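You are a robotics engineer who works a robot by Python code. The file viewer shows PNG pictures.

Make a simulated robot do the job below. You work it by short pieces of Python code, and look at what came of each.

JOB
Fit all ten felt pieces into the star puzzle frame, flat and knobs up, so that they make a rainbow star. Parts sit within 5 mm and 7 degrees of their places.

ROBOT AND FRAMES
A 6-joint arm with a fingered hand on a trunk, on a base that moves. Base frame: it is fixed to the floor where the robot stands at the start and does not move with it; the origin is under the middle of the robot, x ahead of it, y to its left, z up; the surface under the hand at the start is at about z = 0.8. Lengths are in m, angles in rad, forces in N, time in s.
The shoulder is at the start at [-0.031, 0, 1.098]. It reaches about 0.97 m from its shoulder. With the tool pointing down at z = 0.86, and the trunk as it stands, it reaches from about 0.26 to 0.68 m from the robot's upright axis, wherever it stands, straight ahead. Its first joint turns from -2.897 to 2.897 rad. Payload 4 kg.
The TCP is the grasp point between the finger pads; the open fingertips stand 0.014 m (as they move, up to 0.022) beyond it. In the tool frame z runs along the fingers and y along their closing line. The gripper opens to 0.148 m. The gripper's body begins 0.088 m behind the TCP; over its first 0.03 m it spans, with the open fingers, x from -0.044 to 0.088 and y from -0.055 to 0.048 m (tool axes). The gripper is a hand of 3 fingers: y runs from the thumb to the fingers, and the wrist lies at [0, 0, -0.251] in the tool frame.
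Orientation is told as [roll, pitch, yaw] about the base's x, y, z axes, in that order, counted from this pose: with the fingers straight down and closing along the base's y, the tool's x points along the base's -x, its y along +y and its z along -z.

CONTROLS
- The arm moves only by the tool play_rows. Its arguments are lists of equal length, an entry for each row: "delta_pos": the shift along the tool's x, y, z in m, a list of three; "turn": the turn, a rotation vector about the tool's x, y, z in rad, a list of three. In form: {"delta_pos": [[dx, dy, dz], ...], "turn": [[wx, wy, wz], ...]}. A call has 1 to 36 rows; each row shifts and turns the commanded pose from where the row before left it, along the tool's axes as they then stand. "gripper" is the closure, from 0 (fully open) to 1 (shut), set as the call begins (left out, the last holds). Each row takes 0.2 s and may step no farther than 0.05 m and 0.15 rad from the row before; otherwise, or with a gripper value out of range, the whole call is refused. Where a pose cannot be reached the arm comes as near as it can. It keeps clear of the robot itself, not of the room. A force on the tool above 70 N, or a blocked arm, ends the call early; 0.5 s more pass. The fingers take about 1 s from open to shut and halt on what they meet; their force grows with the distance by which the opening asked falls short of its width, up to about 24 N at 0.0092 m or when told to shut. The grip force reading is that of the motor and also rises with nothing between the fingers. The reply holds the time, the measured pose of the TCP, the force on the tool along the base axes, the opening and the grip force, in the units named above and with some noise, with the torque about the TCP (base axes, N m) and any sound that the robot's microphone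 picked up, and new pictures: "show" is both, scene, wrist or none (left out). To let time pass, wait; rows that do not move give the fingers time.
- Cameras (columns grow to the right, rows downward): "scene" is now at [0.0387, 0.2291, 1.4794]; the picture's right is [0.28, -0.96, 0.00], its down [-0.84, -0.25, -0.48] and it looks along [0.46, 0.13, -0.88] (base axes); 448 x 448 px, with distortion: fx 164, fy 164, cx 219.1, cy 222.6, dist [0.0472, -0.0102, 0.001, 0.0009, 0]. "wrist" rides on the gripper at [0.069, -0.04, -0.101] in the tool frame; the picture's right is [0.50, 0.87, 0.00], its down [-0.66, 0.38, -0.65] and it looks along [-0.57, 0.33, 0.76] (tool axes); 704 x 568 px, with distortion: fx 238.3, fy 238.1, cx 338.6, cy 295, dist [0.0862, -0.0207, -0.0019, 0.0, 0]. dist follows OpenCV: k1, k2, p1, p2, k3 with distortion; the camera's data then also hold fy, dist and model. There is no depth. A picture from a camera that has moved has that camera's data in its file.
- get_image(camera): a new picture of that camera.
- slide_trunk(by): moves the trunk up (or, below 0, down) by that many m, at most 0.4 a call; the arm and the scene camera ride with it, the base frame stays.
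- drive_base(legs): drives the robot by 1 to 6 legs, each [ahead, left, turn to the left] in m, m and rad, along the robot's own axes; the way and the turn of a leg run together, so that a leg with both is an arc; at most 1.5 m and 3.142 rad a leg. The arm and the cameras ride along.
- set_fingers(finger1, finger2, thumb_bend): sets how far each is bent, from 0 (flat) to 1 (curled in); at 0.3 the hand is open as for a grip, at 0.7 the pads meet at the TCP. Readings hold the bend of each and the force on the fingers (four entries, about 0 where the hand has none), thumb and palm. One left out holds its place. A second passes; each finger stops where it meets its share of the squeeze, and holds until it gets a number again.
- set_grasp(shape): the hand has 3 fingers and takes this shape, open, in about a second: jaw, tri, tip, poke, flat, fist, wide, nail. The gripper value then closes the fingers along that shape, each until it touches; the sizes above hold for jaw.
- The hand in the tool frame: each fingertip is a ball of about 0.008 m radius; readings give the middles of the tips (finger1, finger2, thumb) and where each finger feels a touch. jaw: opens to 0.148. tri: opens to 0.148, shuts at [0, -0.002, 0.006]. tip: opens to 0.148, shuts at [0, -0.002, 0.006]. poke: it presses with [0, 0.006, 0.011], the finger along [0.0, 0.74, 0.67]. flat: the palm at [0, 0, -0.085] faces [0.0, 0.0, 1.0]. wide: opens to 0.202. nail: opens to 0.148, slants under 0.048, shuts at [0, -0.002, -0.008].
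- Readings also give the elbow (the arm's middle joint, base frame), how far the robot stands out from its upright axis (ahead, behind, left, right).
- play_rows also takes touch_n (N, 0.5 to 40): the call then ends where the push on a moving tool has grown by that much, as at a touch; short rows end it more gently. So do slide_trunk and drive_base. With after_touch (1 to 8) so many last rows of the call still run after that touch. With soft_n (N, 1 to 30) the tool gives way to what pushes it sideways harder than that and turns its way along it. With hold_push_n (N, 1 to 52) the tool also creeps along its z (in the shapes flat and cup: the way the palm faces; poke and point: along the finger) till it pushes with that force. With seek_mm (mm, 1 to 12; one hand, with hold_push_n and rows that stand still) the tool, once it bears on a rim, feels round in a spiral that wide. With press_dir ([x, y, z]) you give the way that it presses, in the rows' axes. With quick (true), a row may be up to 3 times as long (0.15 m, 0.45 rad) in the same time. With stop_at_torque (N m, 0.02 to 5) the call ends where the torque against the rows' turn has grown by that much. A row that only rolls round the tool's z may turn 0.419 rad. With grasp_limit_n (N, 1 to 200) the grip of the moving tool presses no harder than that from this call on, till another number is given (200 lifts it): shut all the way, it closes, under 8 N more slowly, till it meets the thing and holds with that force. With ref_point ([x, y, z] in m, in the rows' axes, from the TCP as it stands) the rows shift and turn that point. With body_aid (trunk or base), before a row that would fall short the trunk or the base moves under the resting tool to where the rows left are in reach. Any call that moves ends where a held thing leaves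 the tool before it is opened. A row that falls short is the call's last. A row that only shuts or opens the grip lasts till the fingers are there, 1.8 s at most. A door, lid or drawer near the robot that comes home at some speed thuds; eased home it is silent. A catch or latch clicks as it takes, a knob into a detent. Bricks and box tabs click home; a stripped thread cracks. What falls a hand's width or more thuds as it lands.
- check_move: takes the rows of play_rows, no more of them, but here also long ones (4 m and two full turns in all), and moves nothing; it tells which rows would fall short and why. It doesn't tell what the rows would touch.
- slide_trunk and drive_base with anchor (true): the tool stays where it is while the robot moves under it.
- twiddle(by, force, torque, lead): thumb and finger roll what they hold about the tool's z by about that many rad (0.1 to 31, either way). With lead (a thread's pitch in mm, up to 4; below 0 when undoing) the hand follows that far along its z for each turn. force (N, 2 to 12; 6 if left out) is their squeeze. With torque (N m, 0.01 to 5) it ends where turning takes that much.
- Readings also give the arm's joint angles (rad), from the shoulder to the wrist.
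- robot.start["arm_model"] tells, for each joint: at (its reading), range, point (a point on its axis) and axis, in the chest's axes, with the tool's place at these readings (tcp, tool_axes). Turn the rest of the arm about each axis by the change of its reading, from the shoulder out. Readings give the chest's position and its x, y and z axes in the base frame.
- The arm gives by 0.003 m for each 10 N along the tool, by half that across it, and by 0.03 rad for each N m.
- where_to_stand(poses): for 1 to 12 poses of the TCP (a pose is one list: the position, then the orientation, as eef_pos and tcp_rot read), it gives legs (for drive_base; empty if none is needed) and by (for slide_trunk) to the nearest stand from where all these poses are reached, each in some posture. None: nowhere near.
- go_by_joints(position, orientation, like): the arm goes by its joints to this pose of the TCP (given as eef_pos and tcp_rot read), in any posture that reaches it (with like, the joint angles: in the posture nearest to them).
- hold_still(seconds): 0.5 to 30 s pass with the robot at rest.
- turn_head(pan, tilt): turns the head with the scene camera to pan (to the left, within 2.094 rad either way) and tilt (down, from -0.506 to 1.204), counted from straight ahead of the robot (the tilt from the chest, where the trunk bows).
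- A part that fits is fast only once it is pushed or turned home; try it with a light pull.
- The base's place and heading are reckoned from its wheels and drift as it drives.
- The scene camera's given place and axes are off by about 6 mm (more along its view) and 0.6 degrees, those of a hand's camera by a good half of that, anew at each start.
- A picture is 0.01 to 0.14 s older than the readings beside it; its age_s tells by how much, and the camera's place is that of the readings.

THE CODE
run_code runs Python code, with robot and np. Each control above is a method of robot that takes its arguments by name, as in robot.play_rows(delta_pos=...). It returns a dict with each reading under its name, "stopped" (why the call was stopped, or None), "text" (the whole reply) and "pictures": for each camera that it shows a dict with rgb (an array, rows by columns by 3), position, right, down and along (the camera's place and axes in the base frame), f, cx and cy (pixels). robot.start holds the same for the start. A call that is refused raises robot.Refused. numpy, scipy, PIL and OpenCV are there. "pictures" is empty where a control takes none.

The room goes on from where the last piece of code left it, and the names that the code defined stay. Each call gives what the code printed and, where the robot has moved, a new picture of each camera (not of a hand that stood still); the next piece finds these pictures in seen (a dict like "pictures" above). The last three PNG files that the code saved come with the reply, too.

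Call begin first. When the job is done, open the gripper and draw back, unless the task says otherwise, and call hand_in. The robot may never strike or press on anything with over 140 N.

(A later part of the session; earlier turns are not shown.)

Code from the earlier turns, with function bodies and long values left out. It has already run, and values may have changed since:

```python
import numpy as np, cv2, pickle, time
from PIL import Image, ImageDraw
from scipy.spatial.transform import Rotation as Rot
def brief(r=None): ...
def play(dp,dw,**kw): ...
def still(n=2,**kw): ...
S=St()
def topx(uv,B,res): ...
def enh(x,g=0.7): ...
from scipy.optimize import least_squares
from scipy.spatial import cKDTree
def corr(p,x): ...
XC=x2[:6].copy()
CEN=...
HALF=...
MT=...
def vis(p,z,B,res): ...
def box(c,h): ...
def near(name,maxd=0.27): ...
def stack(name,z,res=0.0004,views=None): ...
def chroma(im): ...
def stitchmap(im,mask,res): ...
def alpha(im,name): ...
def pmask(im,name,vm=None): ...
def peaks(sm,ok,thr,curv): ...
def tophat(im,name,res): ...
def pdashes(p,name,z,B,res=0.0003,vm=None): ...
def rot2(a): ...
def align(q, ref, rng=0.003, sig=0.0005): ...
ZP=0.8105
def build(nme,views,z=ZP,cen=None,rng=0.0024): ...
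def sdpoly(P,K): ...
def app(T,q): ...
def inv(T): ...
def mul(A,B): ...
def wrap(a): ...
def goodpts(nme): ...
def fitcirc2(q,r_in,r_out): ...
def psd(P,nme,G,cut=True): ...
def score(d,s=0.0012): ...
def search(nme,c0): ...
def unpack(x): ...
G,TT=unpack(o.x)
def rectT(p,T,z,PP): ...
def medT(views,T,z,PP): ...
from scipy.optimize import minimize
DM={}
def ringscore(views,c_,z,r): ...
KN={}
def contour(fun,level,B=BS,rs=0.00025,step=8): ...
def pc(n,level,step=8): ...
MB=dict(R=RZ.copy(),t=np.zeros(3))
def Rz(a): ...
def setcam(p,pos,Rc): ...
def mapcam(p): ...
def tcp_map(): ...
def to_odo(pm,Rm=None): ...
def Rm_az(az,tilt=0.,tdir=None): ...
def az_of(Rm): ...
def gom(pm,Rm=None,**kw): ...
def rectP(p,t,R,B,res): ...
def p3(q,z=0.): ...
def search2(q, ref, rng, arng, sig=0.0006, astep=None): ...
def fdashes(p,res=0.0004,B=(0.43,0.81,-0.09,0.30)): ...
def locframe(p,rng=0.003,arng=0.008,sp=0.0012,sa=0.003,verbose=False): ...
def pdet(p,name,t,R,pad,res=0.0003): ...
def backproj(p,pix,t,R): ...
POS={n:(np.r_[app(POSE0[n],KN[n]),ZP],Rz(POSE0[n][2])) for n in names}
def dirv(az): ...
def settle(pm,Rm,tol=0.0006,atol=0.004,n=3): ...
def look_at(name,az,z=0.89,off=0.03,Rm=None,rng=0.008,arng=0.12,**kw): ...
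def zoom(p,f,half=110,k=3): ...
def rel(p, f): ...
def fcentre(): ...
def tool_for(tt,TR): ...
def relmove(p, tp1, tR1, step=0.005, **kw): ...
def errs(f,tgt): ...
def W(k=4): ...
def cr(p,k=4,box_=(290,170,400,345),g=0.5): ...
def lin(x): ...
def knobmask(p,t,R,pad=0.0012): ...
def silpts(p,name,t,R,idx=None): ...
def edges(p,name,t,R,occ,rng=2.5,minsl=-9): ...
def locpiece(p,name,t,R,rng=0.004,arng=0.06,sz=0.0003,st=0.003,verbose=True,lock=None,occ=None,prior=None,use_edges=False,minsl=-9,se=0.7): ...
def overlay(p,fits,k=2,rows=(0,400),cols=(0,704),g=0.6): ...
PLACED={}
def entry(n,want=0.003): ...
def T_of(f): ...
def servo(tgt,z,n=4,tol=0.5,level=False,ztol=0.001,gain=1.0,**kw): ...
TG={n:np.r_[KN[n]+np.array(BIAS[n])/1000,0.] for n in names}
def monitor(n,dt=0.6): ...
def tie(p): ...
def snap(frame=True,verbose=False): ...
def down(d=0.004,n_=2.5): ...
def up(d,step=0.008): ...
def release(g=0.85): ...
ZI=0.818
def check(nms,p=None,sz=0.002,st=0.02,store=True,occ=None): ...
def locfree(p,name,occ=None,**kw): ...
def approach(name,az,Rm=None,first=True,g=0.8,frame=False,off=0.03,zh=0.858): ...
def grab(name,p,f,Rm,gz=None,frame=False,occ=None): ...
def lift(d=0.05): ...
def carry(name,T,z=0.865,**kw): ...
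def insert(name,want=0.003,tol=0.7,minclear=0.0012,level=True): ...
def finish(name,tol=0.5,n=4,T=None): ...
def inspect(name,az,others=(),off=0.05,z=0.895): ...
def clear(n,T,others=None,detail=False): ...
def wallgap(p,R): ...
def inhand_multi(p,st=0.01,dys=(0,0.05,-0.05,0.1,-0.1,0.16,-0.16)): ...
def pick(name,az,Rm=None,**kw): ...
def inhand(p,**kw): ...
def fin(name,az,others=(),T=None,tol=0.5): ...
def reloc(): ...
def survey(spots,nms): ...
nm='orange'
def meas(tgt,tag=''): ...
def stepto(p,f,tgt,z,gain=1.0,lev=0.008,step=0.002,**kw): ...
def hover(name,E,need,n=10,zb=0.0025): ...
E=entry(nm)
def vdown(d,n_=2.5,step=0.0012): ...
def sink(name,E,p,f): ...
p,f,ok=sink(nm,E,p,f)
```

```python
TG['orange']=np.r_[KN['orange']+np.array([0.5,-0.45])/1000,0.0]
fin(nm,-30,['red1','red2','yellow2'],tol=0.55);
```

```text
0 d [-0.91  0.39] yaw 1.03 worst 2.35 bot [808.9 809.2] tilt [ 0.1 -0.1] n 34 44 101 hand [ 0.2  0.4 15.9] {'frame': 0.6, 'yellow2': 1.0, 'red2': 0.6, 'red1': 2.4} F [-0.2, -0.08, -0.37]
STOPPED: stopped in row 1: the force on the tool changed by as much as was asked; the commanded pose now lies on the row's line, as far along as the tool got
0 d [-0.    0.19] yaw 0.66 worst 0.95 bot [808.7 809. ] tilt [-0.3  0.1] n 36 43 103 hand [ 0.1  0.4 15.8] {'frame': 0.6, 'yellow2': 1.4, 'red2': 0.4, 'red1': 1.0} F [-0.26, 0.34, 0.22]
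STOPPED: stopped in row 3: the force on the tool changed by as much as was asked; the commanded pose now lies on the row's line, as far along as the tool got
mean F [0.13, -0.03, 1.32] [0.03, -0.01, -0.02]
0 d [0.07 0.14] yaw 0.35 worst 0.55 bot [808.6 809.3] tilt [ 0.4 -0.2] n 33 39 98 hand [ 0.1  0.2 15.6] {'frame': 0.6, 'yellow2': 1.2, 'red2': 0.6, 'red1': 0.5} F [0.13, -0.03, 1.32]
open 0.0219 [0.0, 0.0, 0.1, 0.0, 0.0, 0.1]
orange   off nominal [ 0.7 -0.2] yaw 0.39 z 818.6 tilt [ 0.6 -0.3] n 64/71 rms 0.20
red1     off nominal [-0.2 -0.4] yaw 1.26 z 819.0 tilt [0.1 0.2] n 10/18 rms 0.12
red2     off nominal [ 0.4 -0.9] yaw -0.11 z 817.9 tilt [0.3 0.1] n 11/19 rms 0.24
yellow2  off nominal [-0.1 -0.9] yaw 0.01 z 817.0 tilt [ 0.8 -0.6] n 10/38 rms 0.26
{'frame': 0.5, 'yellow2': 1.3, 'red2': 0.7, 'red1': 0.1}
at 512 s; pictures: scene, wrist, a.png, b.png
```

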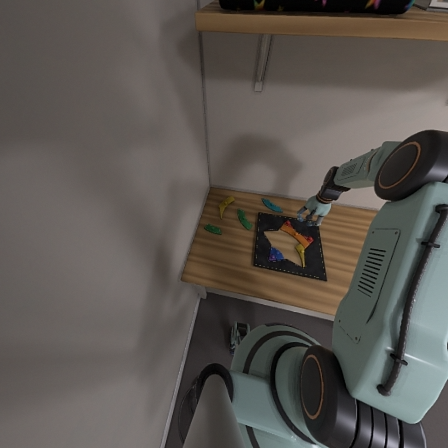

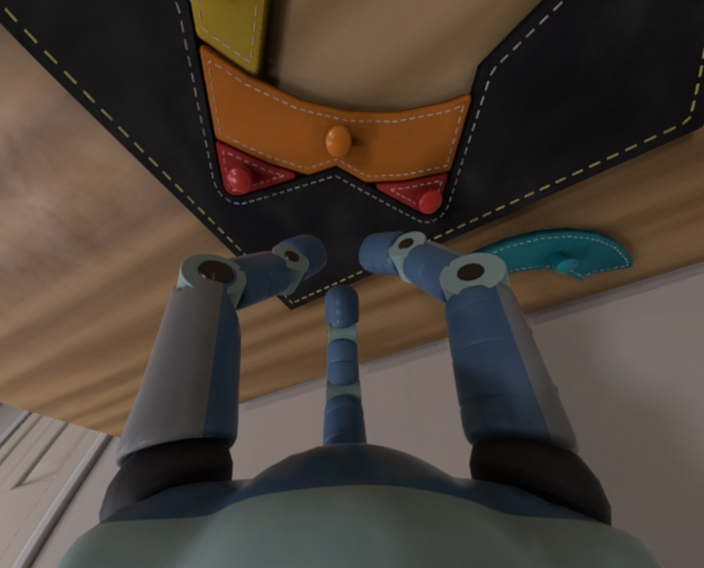

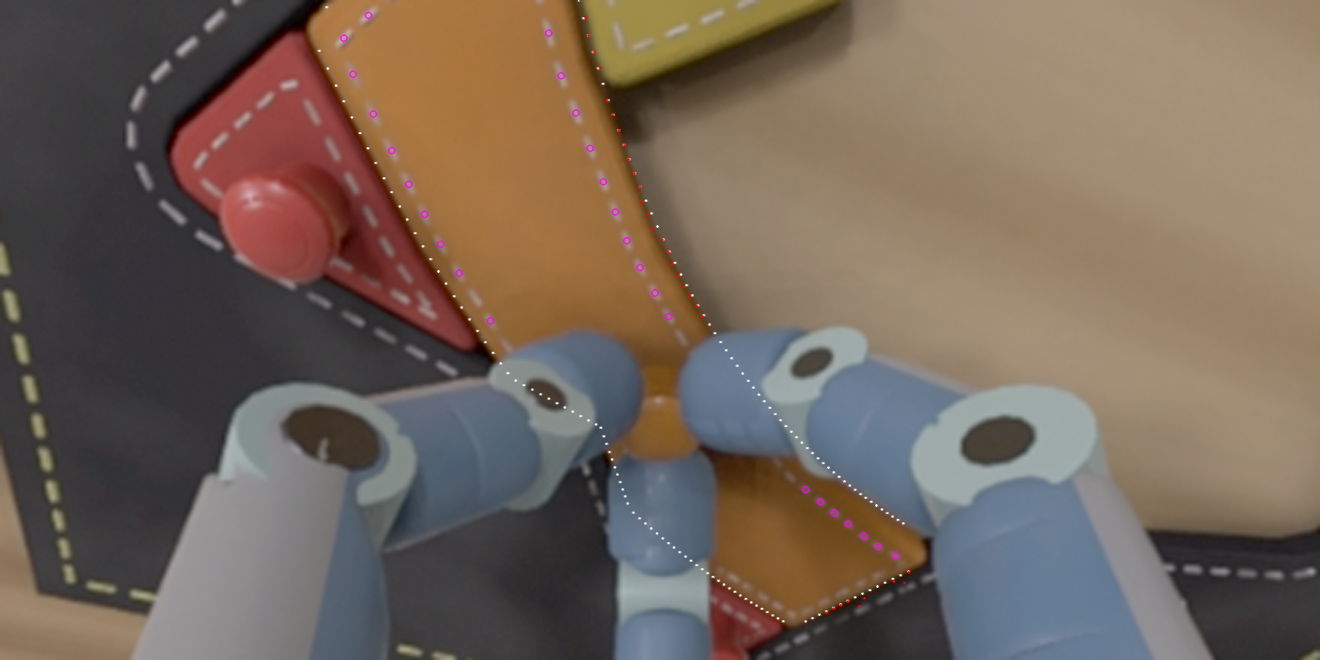

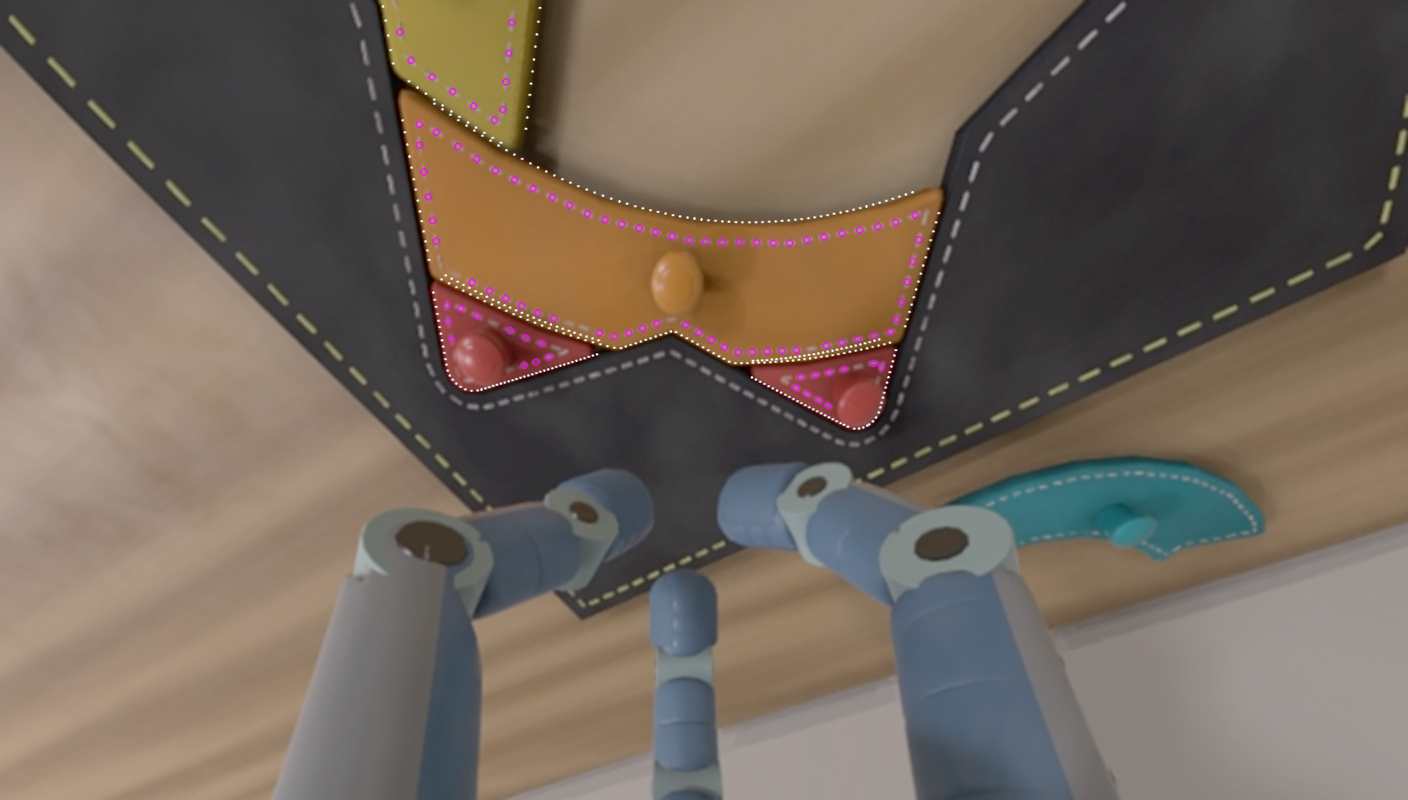

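```python
gom([0.70,0.25,0.90],Rm_az(-60),gripper=0.8)
YV=[]
for u,v,z,az in [(0.79,0.35,0.895,-90),(0.77,0.39,0.895,-130),(0.74,0.43,0.895,-175),(0.75,0.40,0.895,-45),(0.78,0.42,0.895,10),(0.76,0.46,0.895,70)]:
    try:
        gom([u,v,z],Rm_az(az)); still(); YV.append(corr(W(),XC))
    except RuntimeError as e: print((u,v,az),str(e)[:120])
nm='yellow1'; m=build(nm,YV)
q=m['d'][m['n']>1]; T0=TT[nm]; mid=np.median(q,0)
fun=lambda x:psd((q-mid)@rot2(x[2]).T+x[:2],nm,G)/0.0003
o=least_squares(fun,np.r_[app(T0,mid),T0[2]],loss='soft_l1',x_scale=1e-3); o=least_squares(fun,o.x,loss='cauchy',x_scale=1e-3)
Tn=np.r_[o.x[:2]-rot2(o.x[2])@mid,o.x[2]]; d_=o.fun*0.3; print(len(q),(abs(d_)<0.6).sum(),np.sqrt((d_[abs(d_)<1]**2).mean()),np.degrees(wrap(Tn[2])))
qa=app(Tn,m['d']); dn=qa[abs(psd(qa,nm,G))<0.0006]; dd,jj=cKDTree(dn).query(DM[nm]); print('old vs new',len(DM[nm]),len(dn),np.median(dd),(dn[jj]-DM[nm])[dd<0.001].mean(0))
vs=[(p,cv2.GaussianBlur(p['rgb'].astype(np.float32),(0,0),0.6)) for p in m['views']]; c0=app(inv(Tn),KN[nm])
o=minimize(lambda x:-ringscore(vs,x[:2]/1000,0.8246,0.0074),c0*1000,method='Nelder-Mead',options=dict(initial_simplex=c0*1000+np.vstack([np.zeros(2),np.eye(2)*0.7]),xatol=0.03))
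kn=app(Tn,o.x/1000); print('knob',kn,KN[nm])
rs_=0.0003; st=stack(nm,ZP,rs_,m['views']); e=enh(np.nan_to_num(np.nanmedian(st,0))); B=box(CEN[nm],HALF[nm])
for x_ in topx(app(inv(Tn),pc(nm,0.004,4)[0]),B,rs_): cv2.circle(e,tuple(np.round(x_).astype(int).tolist()),0,(255,255,255),-1)
for x_ in topx(app(inv(Tn),dn),B,rs_): cv2.circle(e,tuple(np.round(x_).astype(int).tolist()),3,(255,0,255),1)
cv2.circle(e,tuple(np.round(topx(o.x/1000,B,rs_)).astype(int).tolist()),21,(255,255,255),1)
Image.fromarray(e).resize((1050,1050),Image.BICUBIC).save('a.png')
```

```text
yellow1 6 of 6 shift rms mm 0.72
82 70 0.1878306875606335 -90.08311822499911
old vs new 69 72 0.00013218059882055624 [0.00003155 0.00007299]
knob [0.65469949 0.11632785] [0.65429362 0.11652395]
at 531 s; pictures: scene, wrist, a.png
```

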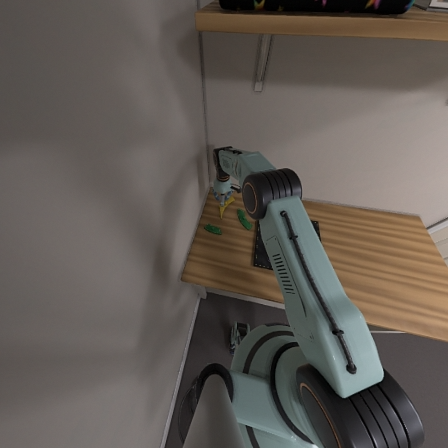

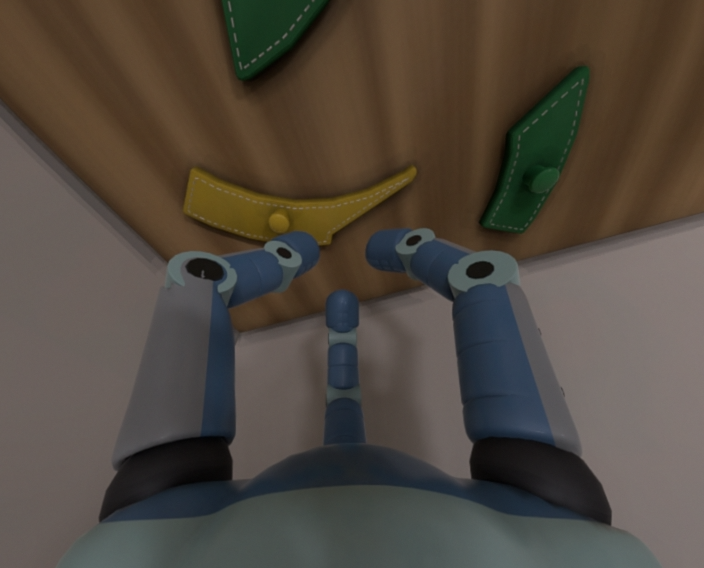

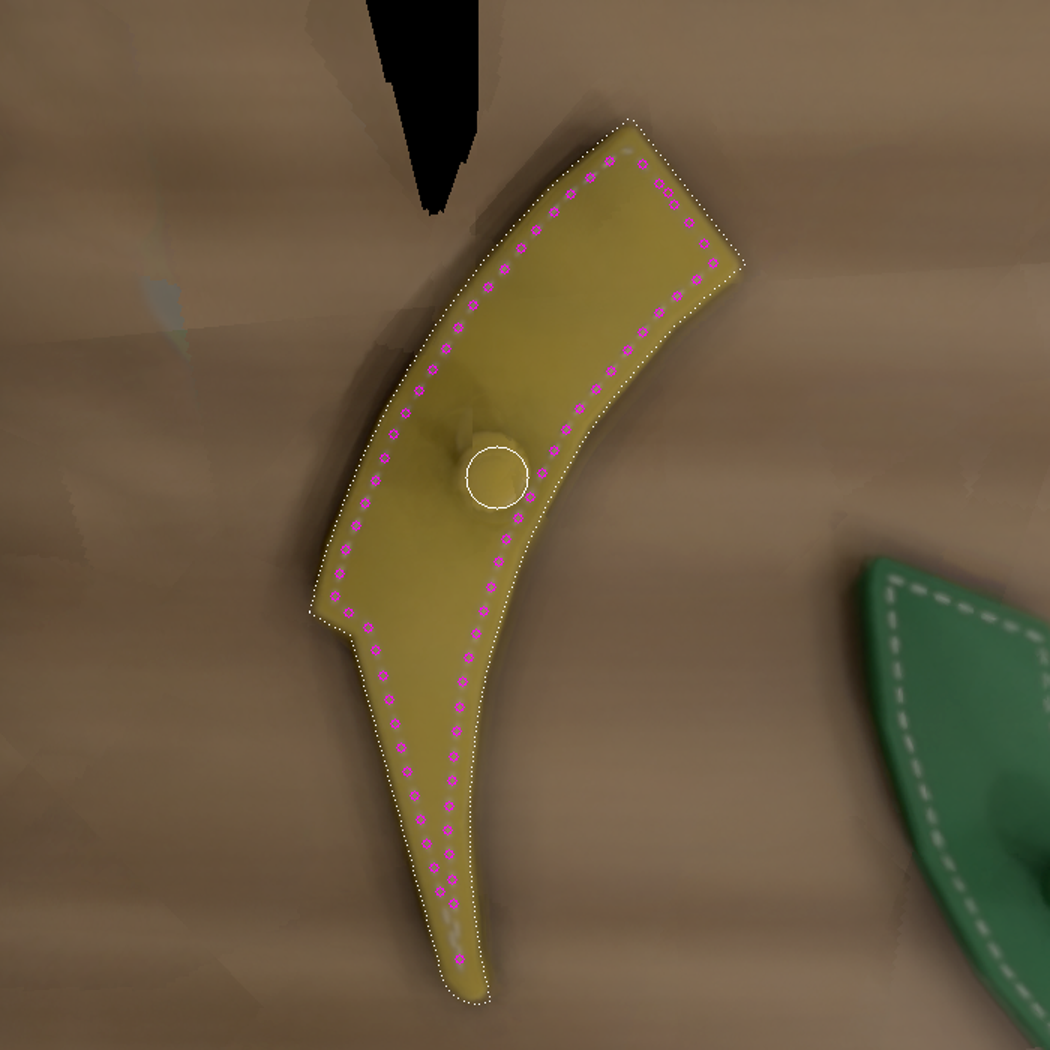

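```python
T_=cKDTree(dn); dn=dn[[i for i in range(len(dn)) if not any(j<i for j in T_.query_ball_point(dn[i],0.003))]]
DM[nm]=dn; print(len(dn))
Rm=Rm_az(-3,2.5,25); t=POS[nm][0]
gom(t-Rm[:,2]*0.08,Rm,step=0.015); brief()
p,f=pick(nm,-3,Rm,first=False); brief()
Image.fromarray(overlay(p,[f])).save('b.png')
```

```text
71
t 533.9 p [0.6791, 0.6119, 0.8933] rot [0.036, -0.022, -0.346] F [-0.8, -0.1, -0.3] w 0.0298 gf 0.0 q [-0.449, 1.197, 0.0, 0.674, -0.04, 1.154, -0.55]
yellow1 t(mm) [806.3 445.4 811.2] yaw 89.92 tilt [-0.1  0.4] n 43+1/71 e 0 rms 0.24 sd [0.04 0.05 0.13 0.21 0.16 0.05]
yellow1 t(mm) [805.5 445.2 811.4] yaw 90.10 tilt [ 0.1 -0.2] n 45+1/71 e 78 rms 0.18 sd [0.03 0.03 0.08 0.16 0.13 0.03]
   to go [ 0.5  0.1 -1. ]
grip 0.0114 [4.9, 4.5, 0.0, 0.0, 4.4, 0.0] [-0.01, 0.16, 0.1]
yellow1 t(mm) [803.6 445.  811.9] yaw 91.75 tilt [ 0.3 -0.6] n 35+1/71 e 52 rms 0.17 sd [0.03 0.04 0.1  0.2  0.17 0.04]
   in hand [ 0.9 -1.1 17.2] normal [-1.8  1.5] yaw 55.67
   turned by the grip 1.7
yellow1 t(mm) [803.4 444.8 859.9] yaw 91.75 tilt [-0.2 -0.8] n 35+1/71 e 95 rms 0.18 sd [0.03 0.04 0.1  0.21 0.17 0.04]
   in hand [ 0.7 -0.9 17.3] normal [-1.4  1. ] yaw 55.61
held 0.0106 [4.2, 3.9, 0.0, 0.1, 4.2, 0.0]
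t 543.2 p [0.681, 0.6128, 0.8782] rot [0.033, -0.021, -0.342] F [-0.6, -0.7, -0.4] w 0.0106 gf 4.4 q [-0.447, 1.246, 0.0, 0.618, -0.04, 1.164, -0.553]
at 543 s; pictures: scene, wrist, a.png, b.png
```

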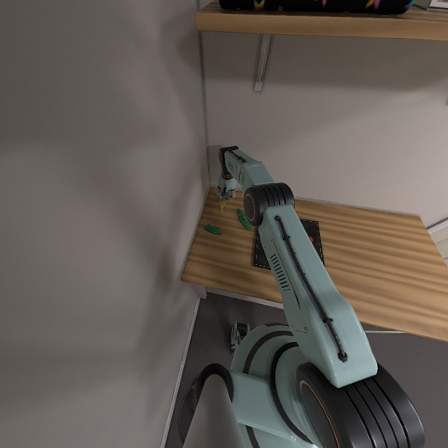

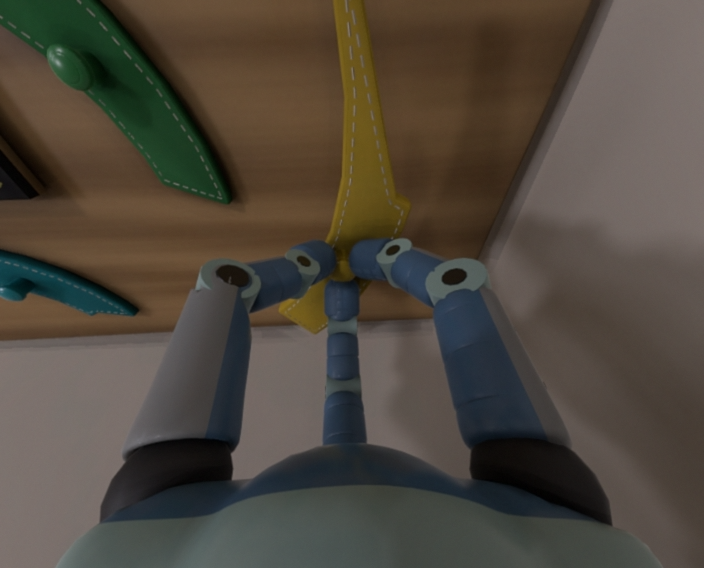

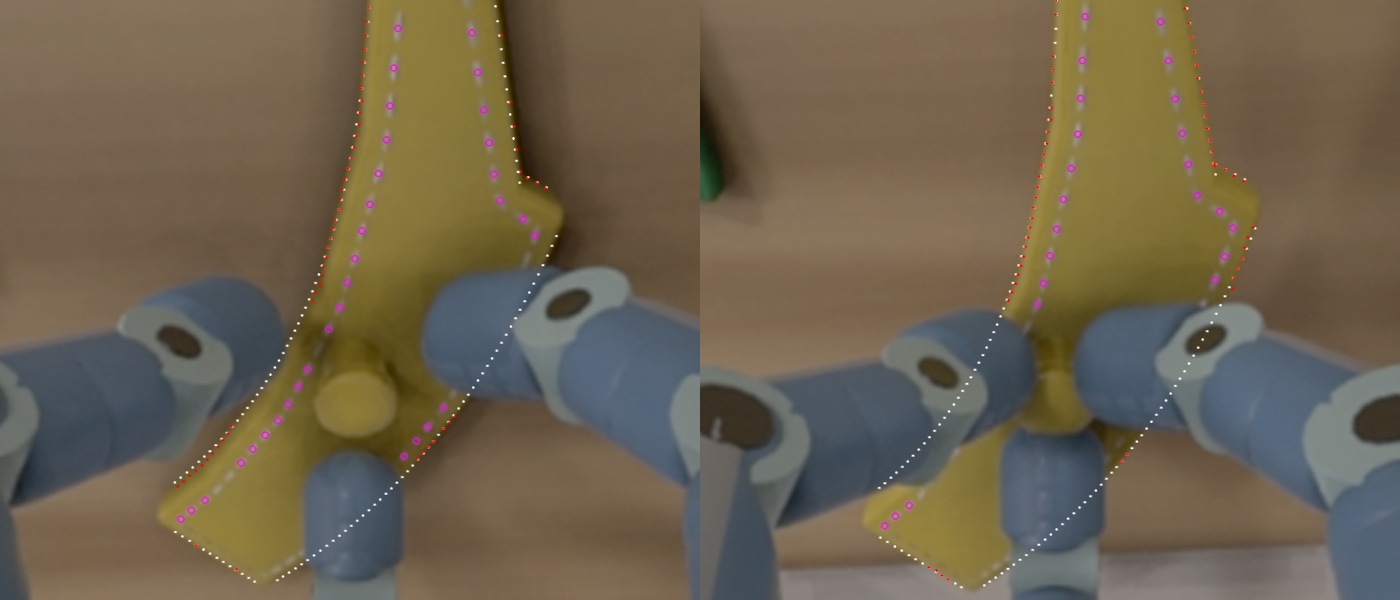

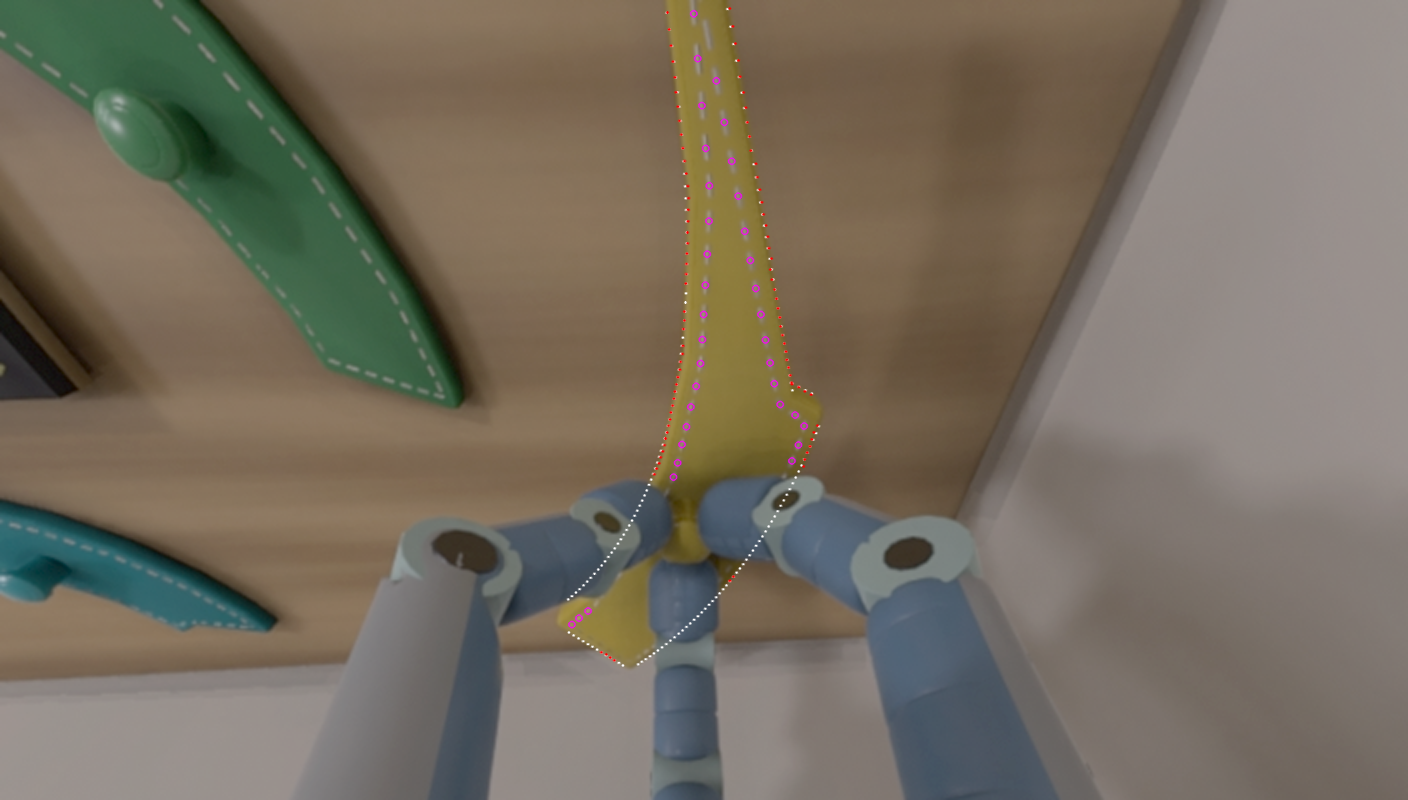

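```python
tp,tR=tcp_map(); gom([0.75,0.33,0.885],tR,step=0.02)
print(clear(nm,TG[nm],detail=True))
def bring(name,want=0.003,need=None):
    E=entry(name,want); carry(name,E); best=clear(name,E).min()*1000
    p,f=meas(E); stepto(p,f,E,ZI+0.03,step=0.006); p,f=meas(E); stepto(p,f,E,ZI+0.016,step=0.004,touch_n=3)
    p,f,ok=hover(name,E,need or max(0.6*best,best-0.8)); print(ok); Image.fromarray(overlay(p,[f])).save('a.png'); return E,p,f,ok
E,p,f,ok=bring(nm)
```

```text
{'frame': 0.6, 'yellow2': 1.4, 'orange': 0.4}
entry yellow1 [-0.6 -0.   0.7] {'frame': 0.9, 'yellow2': 1.1, 'orange': 1.2}
t 549.6 p [0.6117, 0.2603, 0.8818] rot [0.021, -0.028, -1.938] F [0.1, -0.5, 0.1] w 0.0105 gf 4.7 q [0.023, 0.682, 0.0, 1.817, -0.063, 0.557, 0.614]
 d [1.14 0.01] yaw 1.66 worst 3.31 bot [853.1 857.2] tilt [-0.2 -1.3] n 35 60 134 {'frame': -0.1, 'yellow2': 2.1, 'orange': -1.1} F [0.28, 0.11, 0.01]
 d [ 0.4  -0.29] yaw 3.47 worst 6.24 bot [837.4 839.9] tilt [1.6 0.1] n 32 81 124 {'frame': -1.9, 'yellow2': 1.6, 'orange': -2.9} F [-0.02, -0.11, -0.63]
h0 d [-0.5   0.24] yaw -2.24 worst 3.59 bot [823.9 824. ] tilt [0. 0.] n 36 52 108 {'frame': -1.3, 'yellow2': -0.6, 'orange': 0.4} F [0.28, -0.03, -0.23]
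h1 d [-0.51  1.1 ] yaw 0.56 worst 1.95 bot [821.  821.3] tilt [ 0.1 -0.1] n 36 71 111 {'frame': -0.8, 'yellow2': 1.4, 'orange': 2.0} F [-0.3, 0.46, -0.47]
h2 d [-0.27  0.12] yaw 0.1 worst 0.5 bot [820.8 821.1] tilt [ 0.1 -0.1] n 35 68 114 {'frame': 0.6, 'yellow2': 0.9, 'orange': 1.6} F [-0.02, 0.34, -0.28]
True
at 556 s; pictures: scene, wrist, a.png
```

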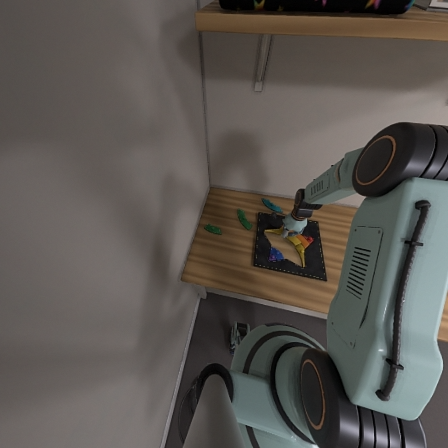

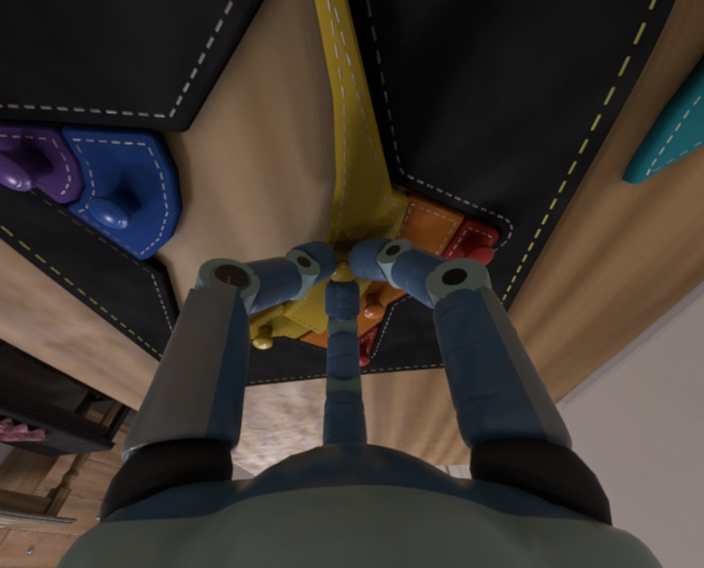

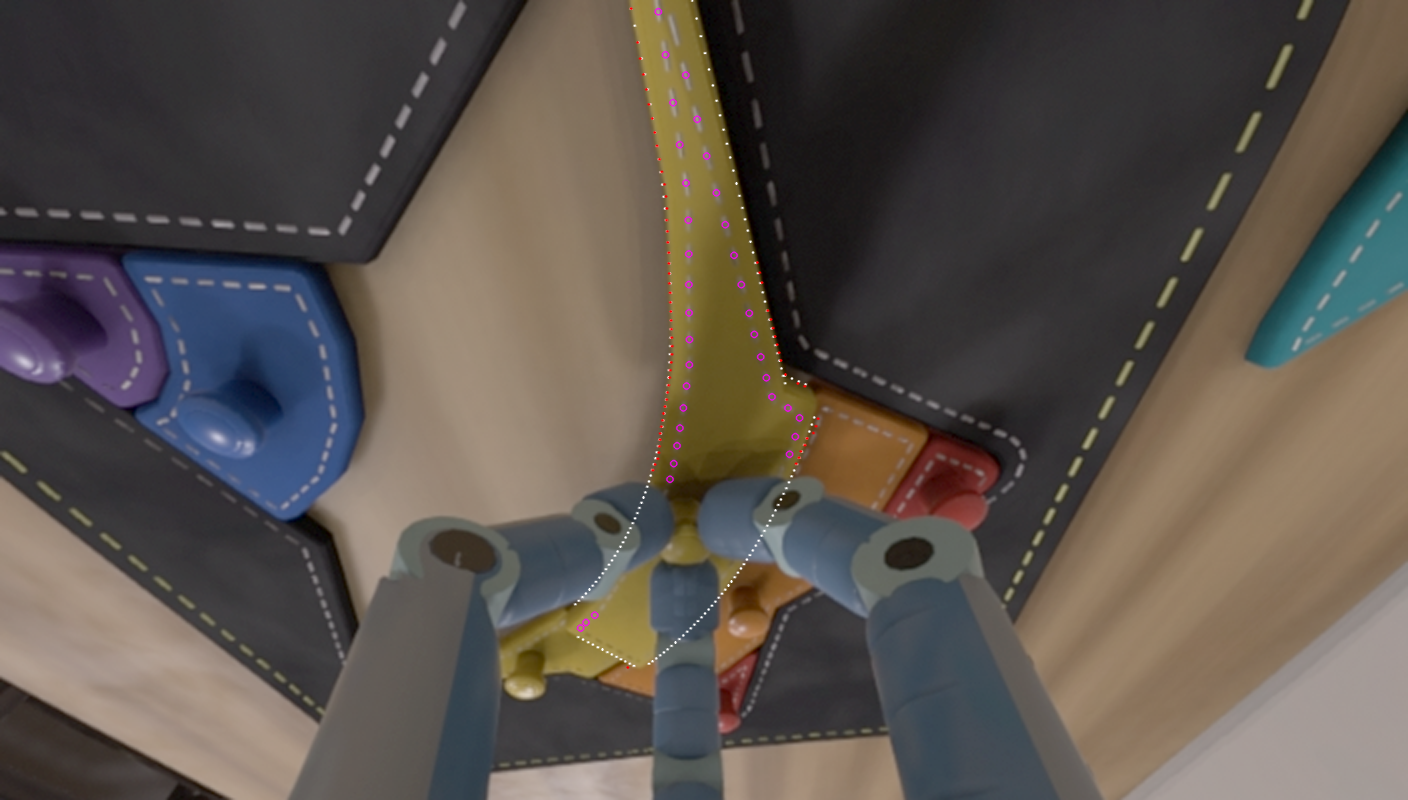

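```python
p,f,ok=sink(nm,E,p,f); print(ok)
Image.fromarray(overlay(p,[f])).save('a.png')
```

```text
s0 d [-0.77  0.05] yaw -0.14 worst 0.96 bot [814.8 816.5] tilt [0.2 0.5] n 37 64 119 {'frame': 0.6, 'yellow2': 0.5, 'orange': 1.9} F [-0.11, 0.06, -0.14]
s1 d [-0.65  0.03] yaw -0.12 worst 0.82 bot [811.2 812.2] tilt [0.3 0.3] n 37 66 117 {'frame': 0.7, 'yellow2': 0.6, 'orange': 1.8} F [0.12, -0.16, -0.19]
s2 d [-0.62  0.03] yaw -0.11 worst 0.77 bot [807.6 810.9] tilt [0.1 1.1] n 35 75 116 {'frame': 0.7, 'yellow2': 0.6, 'orange': 1.8} F [0.38, 0.16, 1.2]
True
at 560 s; pictures: scene, wrist, a.png
```

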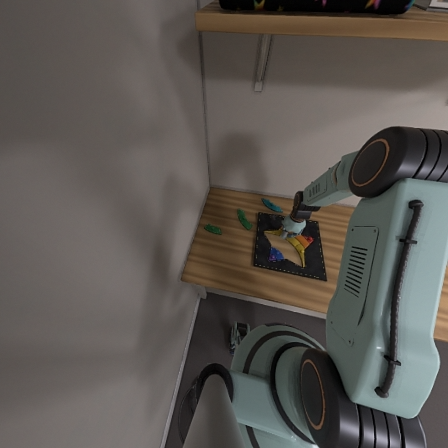

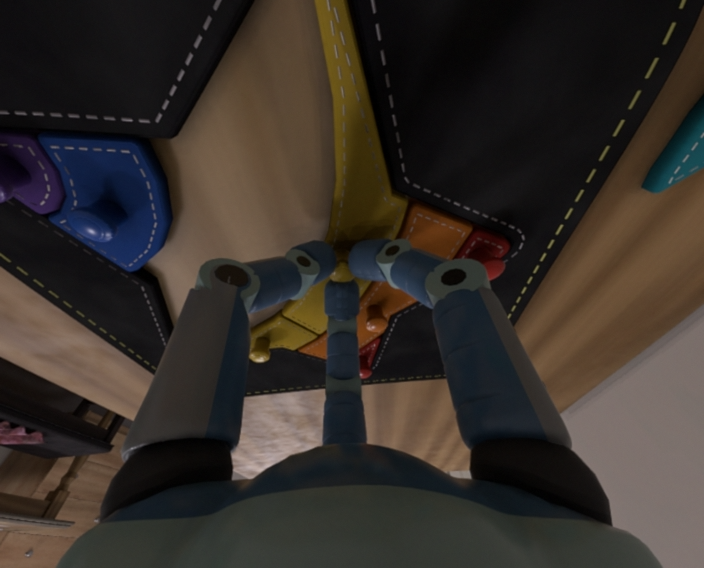

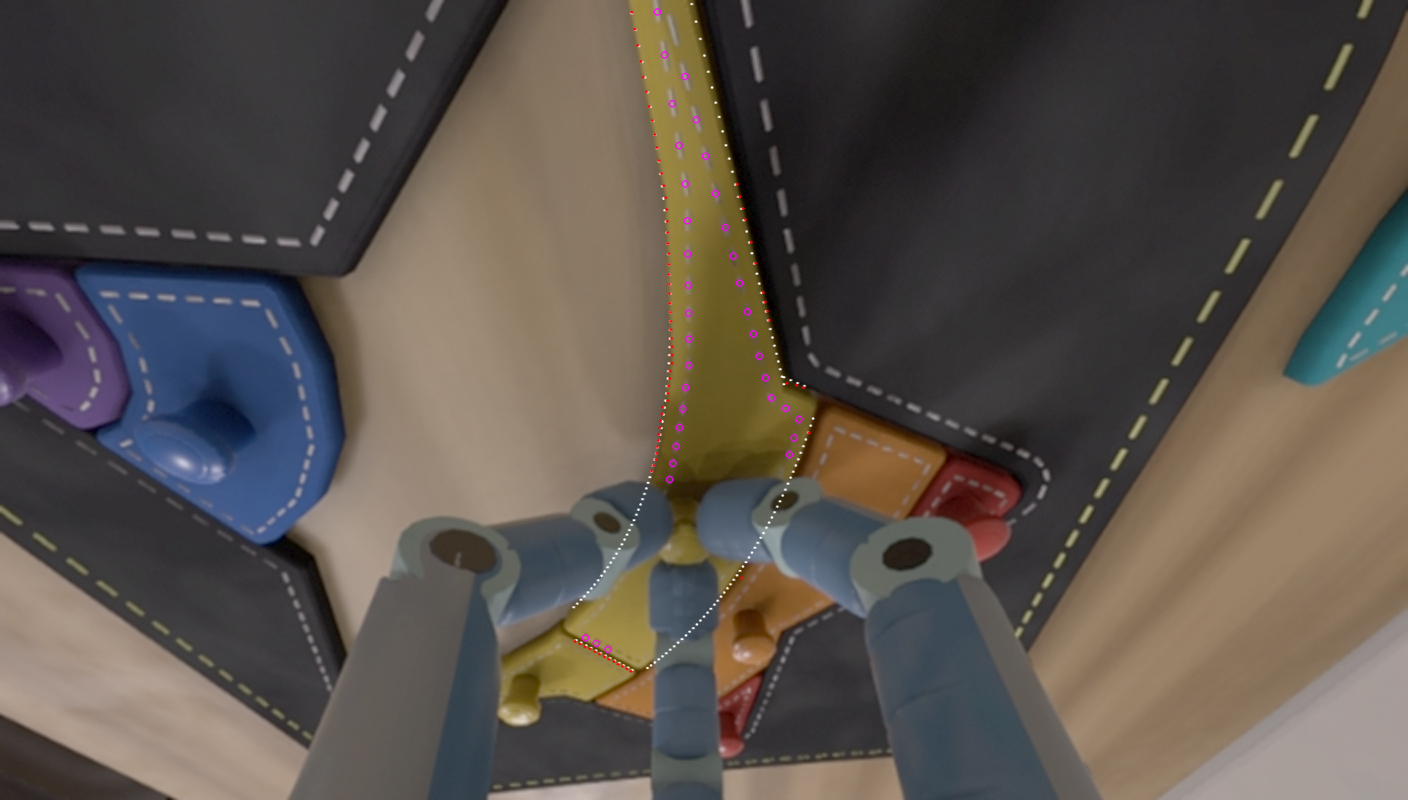

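```python
TG[nm]=np.r_[KN[nm]+np.array([0.7,0.3])/1000,-0.001]
fin(nm,-20,['orange','yellow2','red1'],tol=0.55);
```

```text
0 d [-1.2  -0.04] yaw 0.37 worst 1.96 bot [807.2 811.5] tilt [0.2 1.4] n 32 69 115 hand [ 0.7 -1.2 16.1] {'frame': 0.7, 'yellow2': 0.6, 'orange': 1.7} F [0.38, 0.16, 1.2]
STOPPED: stopped in row 1: the force on the tool changed by as much as was asked; the commanded pose now lies on the row's line, as far along as the tool got
0 d [-1.31 -0.04] yaw 0.24 worst 1.79 bot [807.4 811. ] tilt [0.1 1.2] n 34 71 112 hand [ 0.6 -1.3 16. ] {'frame': 0.8, 'yellow2': 0.5, 'orange': 1.8} F [-0.51, -0.42, 1.04]
STOPPED: stopped in row 3: the force on the tool changed by as much as was asked; the commanded pose now lies on the row's line, as far along as the tool got
mean F [-0.08, -0.68, 2.45] [0.0, 0.0, -0.04]
0 d [-1.21  0.08] yaw 0.33 worst 1.86 bot [807.6 811.5] tilt [0.2 1.3] n 32 73 124 hand [ 0.9 -1.3 15.9] {'frame': 0.6, 'yellow2': 0.7, 'orange': 1.7} F [-0.08, -0.68, 2.45]
still holding
at 564 s; pictures: scene, wrist, a.png
```

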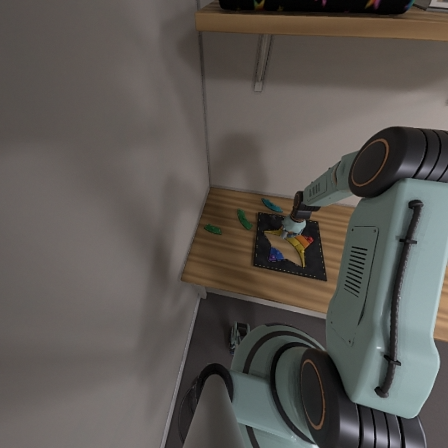

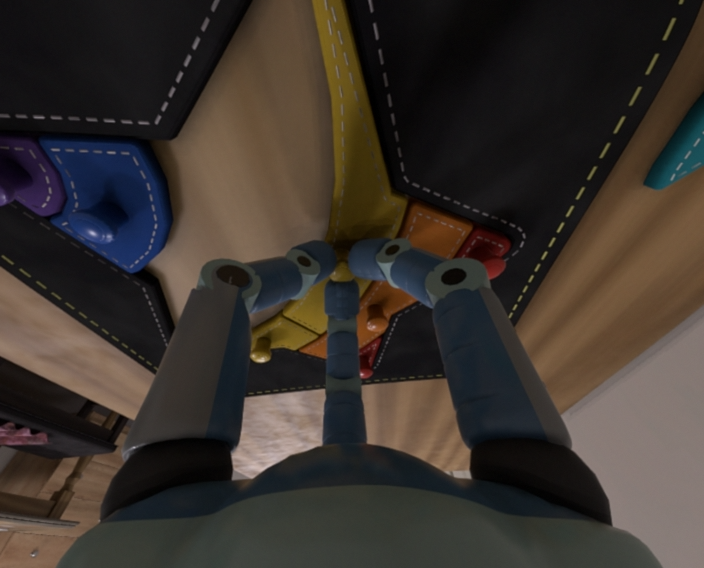

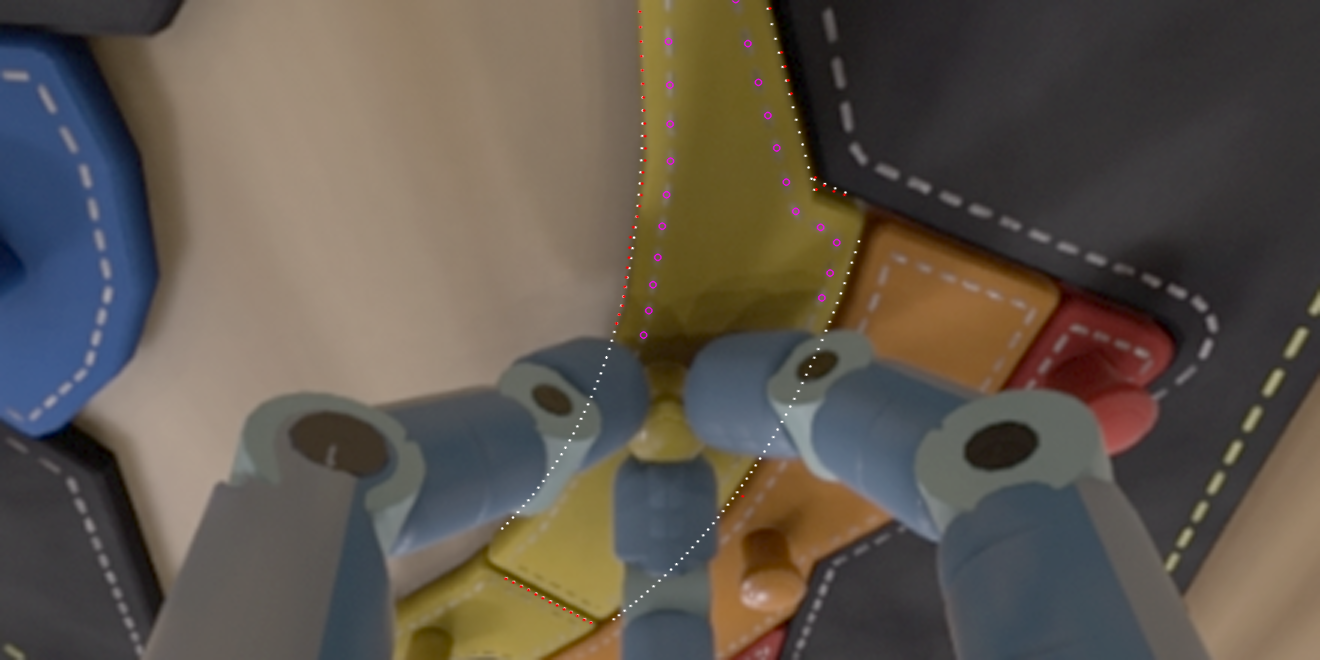

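```python
up(0.0008); still(); print(S.r.get('mean force'))
release()
def topview(p,B,res=0.00015,z=ZI,g=0.6): return enh(rectP(p,np.array([0,0,z]),np.eye(3),B,res)[0],g)
gom([0.62+0.07,0.065,0.885],Rm_az(0)); still()
pA,fs=check(['yellow1','yellow2','orange'],store=False)
gom([0.658,0.215-0.07,0.885],Rm_az(-90)); still()
pB,fs=check(['yellow1'],store=False)
Image.fromarray(np.hstack([topview(pA,(0.575,0.665,0.015,0.115)),topview(pB,(0.62,0.71,0.135,0.235))])).save('a.png')
```

```text
[-0.42, -0.67, 0.8]
open 0.0223 [0.1, 0.0, 0.1, 0.1, 0.0, 0.1]
yellow1  off nominal [0.3 0.5] yaw 1.03 z 818.6 tilt [ 0.5 -0.2] n 65/71 rms 0.20
yellow2  off nominal [ 0.3 -0.6] yaw 0.19 z 818.1 tilt [-0.   0.1] n 15/38 rms 0.23
orange   off nominal [ 0.7 -0.3] yaw 0.43 z 818.6 tilt [ 0.6 -0.2] n 40/71 rms 0.21
yellow1  off nominal [0.1 1. ] yaw 1.01 z 819.4 tilt [ 0.2 -0.6] n 35/71 rms 0.27
at 577 s; pictures: scene, wrist, a.png
```

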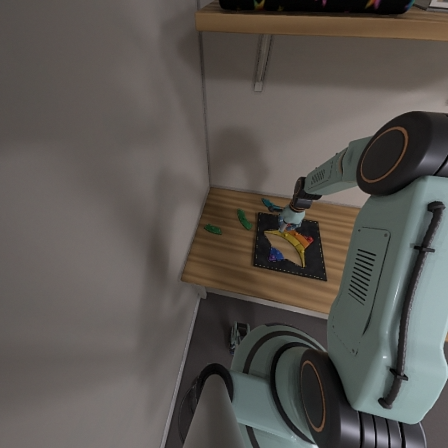

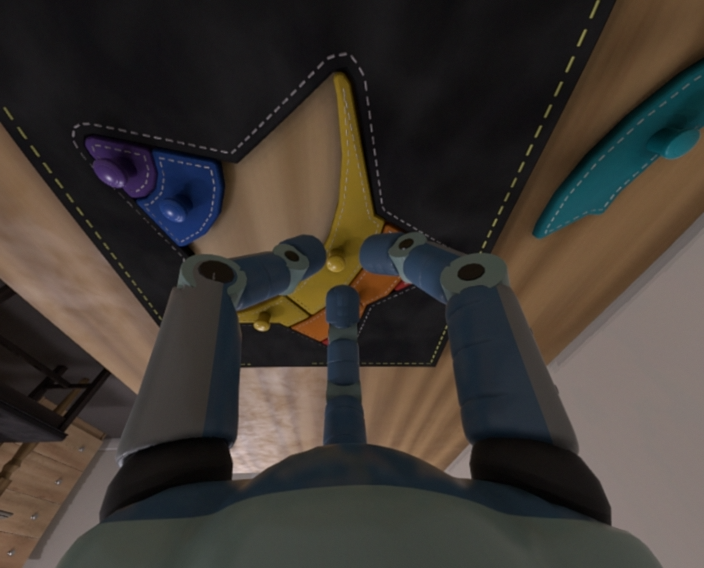

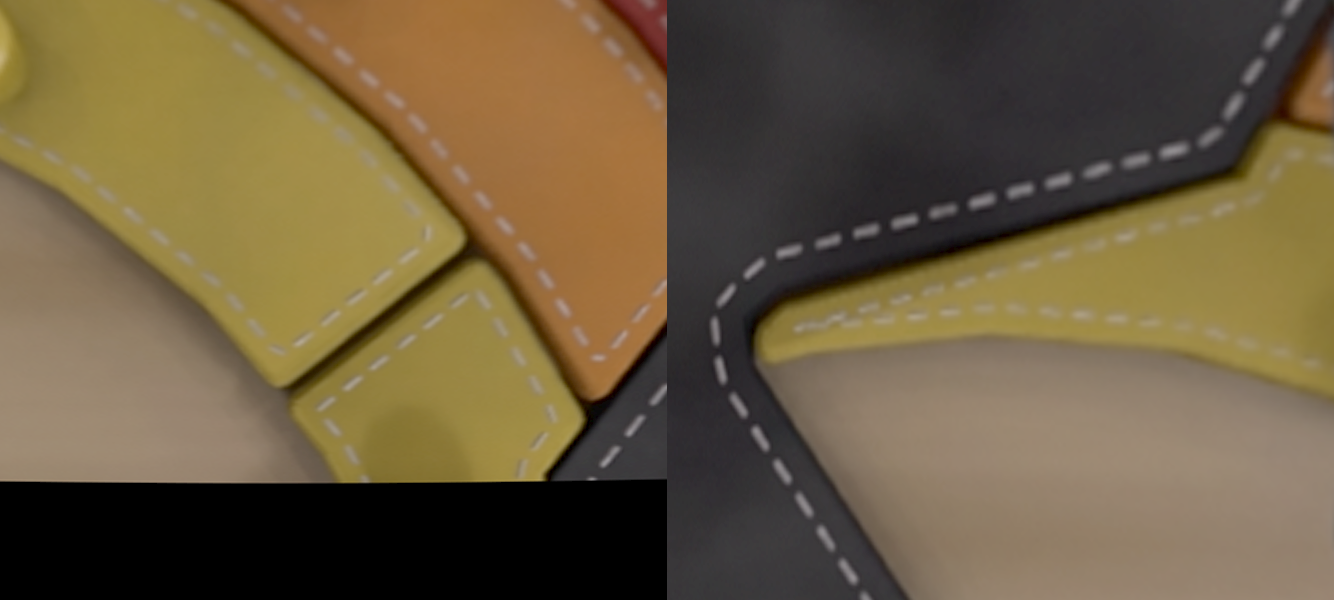

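```python
def fixto(pm,Rm,n=2,tol=0.0006,**kw):
    for i in range(n+1):
        still(); p=snap(True)
        if p['info'] is None: raise RuntimeError('no frame fix')
        e=pm-p['tp']
        if i==n or np.linalg.norm(e)<tol: break
        relmove(p,pm,Rm,**kw)
    print('at',(p['tp']*1000).round(1),'err',(e*1000).round(1)); return p
def nudge(edge,az,travel=0.003,fn=1.6,back=0.004):
    # edge: point of the piece's side (u,v); az: push direction
    d=dirv(az); Rm=Rm_az(az); still(3,gripper=0.96); reach=np.linalg.norm(np.array(S.r['fingertips'])[:,:2],axis=1).mean()+0.008
    st=np.r_[edge,0]-d*(reach+back); zt=0.8235
    gom(st+[0,0,0.885],Rm); gom(st+[0,0,0.85],Rm,step=0.012)
    fixto(st+[0,0,0.842],Rm,n=1,step=0.004); fixto(st+[0,0,zt+0.001],Rm,n=1,step=0.003,touch_n=2.5); fixto(st+[0,0,zt],Rm,n=1,step=0.002,touch_n=2.5)
    v=S.R.T@MB['R'].T@d; k=int(round((back+travel)/0.0006))
    r=play([(v*0.0006).tolist()]*k,[[0,0,0]]*k,touch_n=fn); still(3); p=snap(True)
    print('reach %.4f'%reach,'past edge mm %.1f'%(1000*((p['tp']-st)@d-back)),'F',S.r.get('mean force'),S.r['finger forces'])
    play([(-v*0.0015).tolist()]*3,[[0,0,0]]*3); up(0.012,0.006); up(0.05,0.015); still()
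PLACED['yellow1']=np.r_[KN['yellow1']+[0.0002,0.0007],np.radians(1.02)]
def arcpt(r,deg): return G['C']+r*dirv(deg)[:2]
nudge(arcpt(G['r'][3]-0.0003,-5),3,travel=0.003)
still(3,gripper=0.8); gom([0.70,0.14,0.895],Rm_az(0)); still(); p,fs=check(['yellow1','orange'])
Image.fromarray(overlay(p,fs)).save('a.png')
```

```text
at [637.6 173.2 841.9] err [-0.9 -0.2  0.1]
at [637.1 172.6 824.5] err [-0.4  0.4 -0. ]
at [636.1 172.5 823.5] err [ 0.6  0.5 -0. ]
STOPPED: stopped in row 4: the force on the tool changed by as much as was asked; the commanded pose now lies on the row's line, as far along as the tool got
reach 0.0183 past edge mm -2.9 F [0.02, 0.0, 0.24] [0.1, 0.4, 0.0, 0.1, 0.0, 0.1]
yellow1  off nominal [0.4 0.4] yaw 0.68 z 818.6 tilt [-0.1 -0.2] n 68/71 rms 0.21
orange   off nominal [ 0.8 -0.4] yaw 0.19 z 818.1 tilt [0.4 0.4] n 43/71 rms 0.27
at 598 s; pictures: scene, wrist, a.png
```

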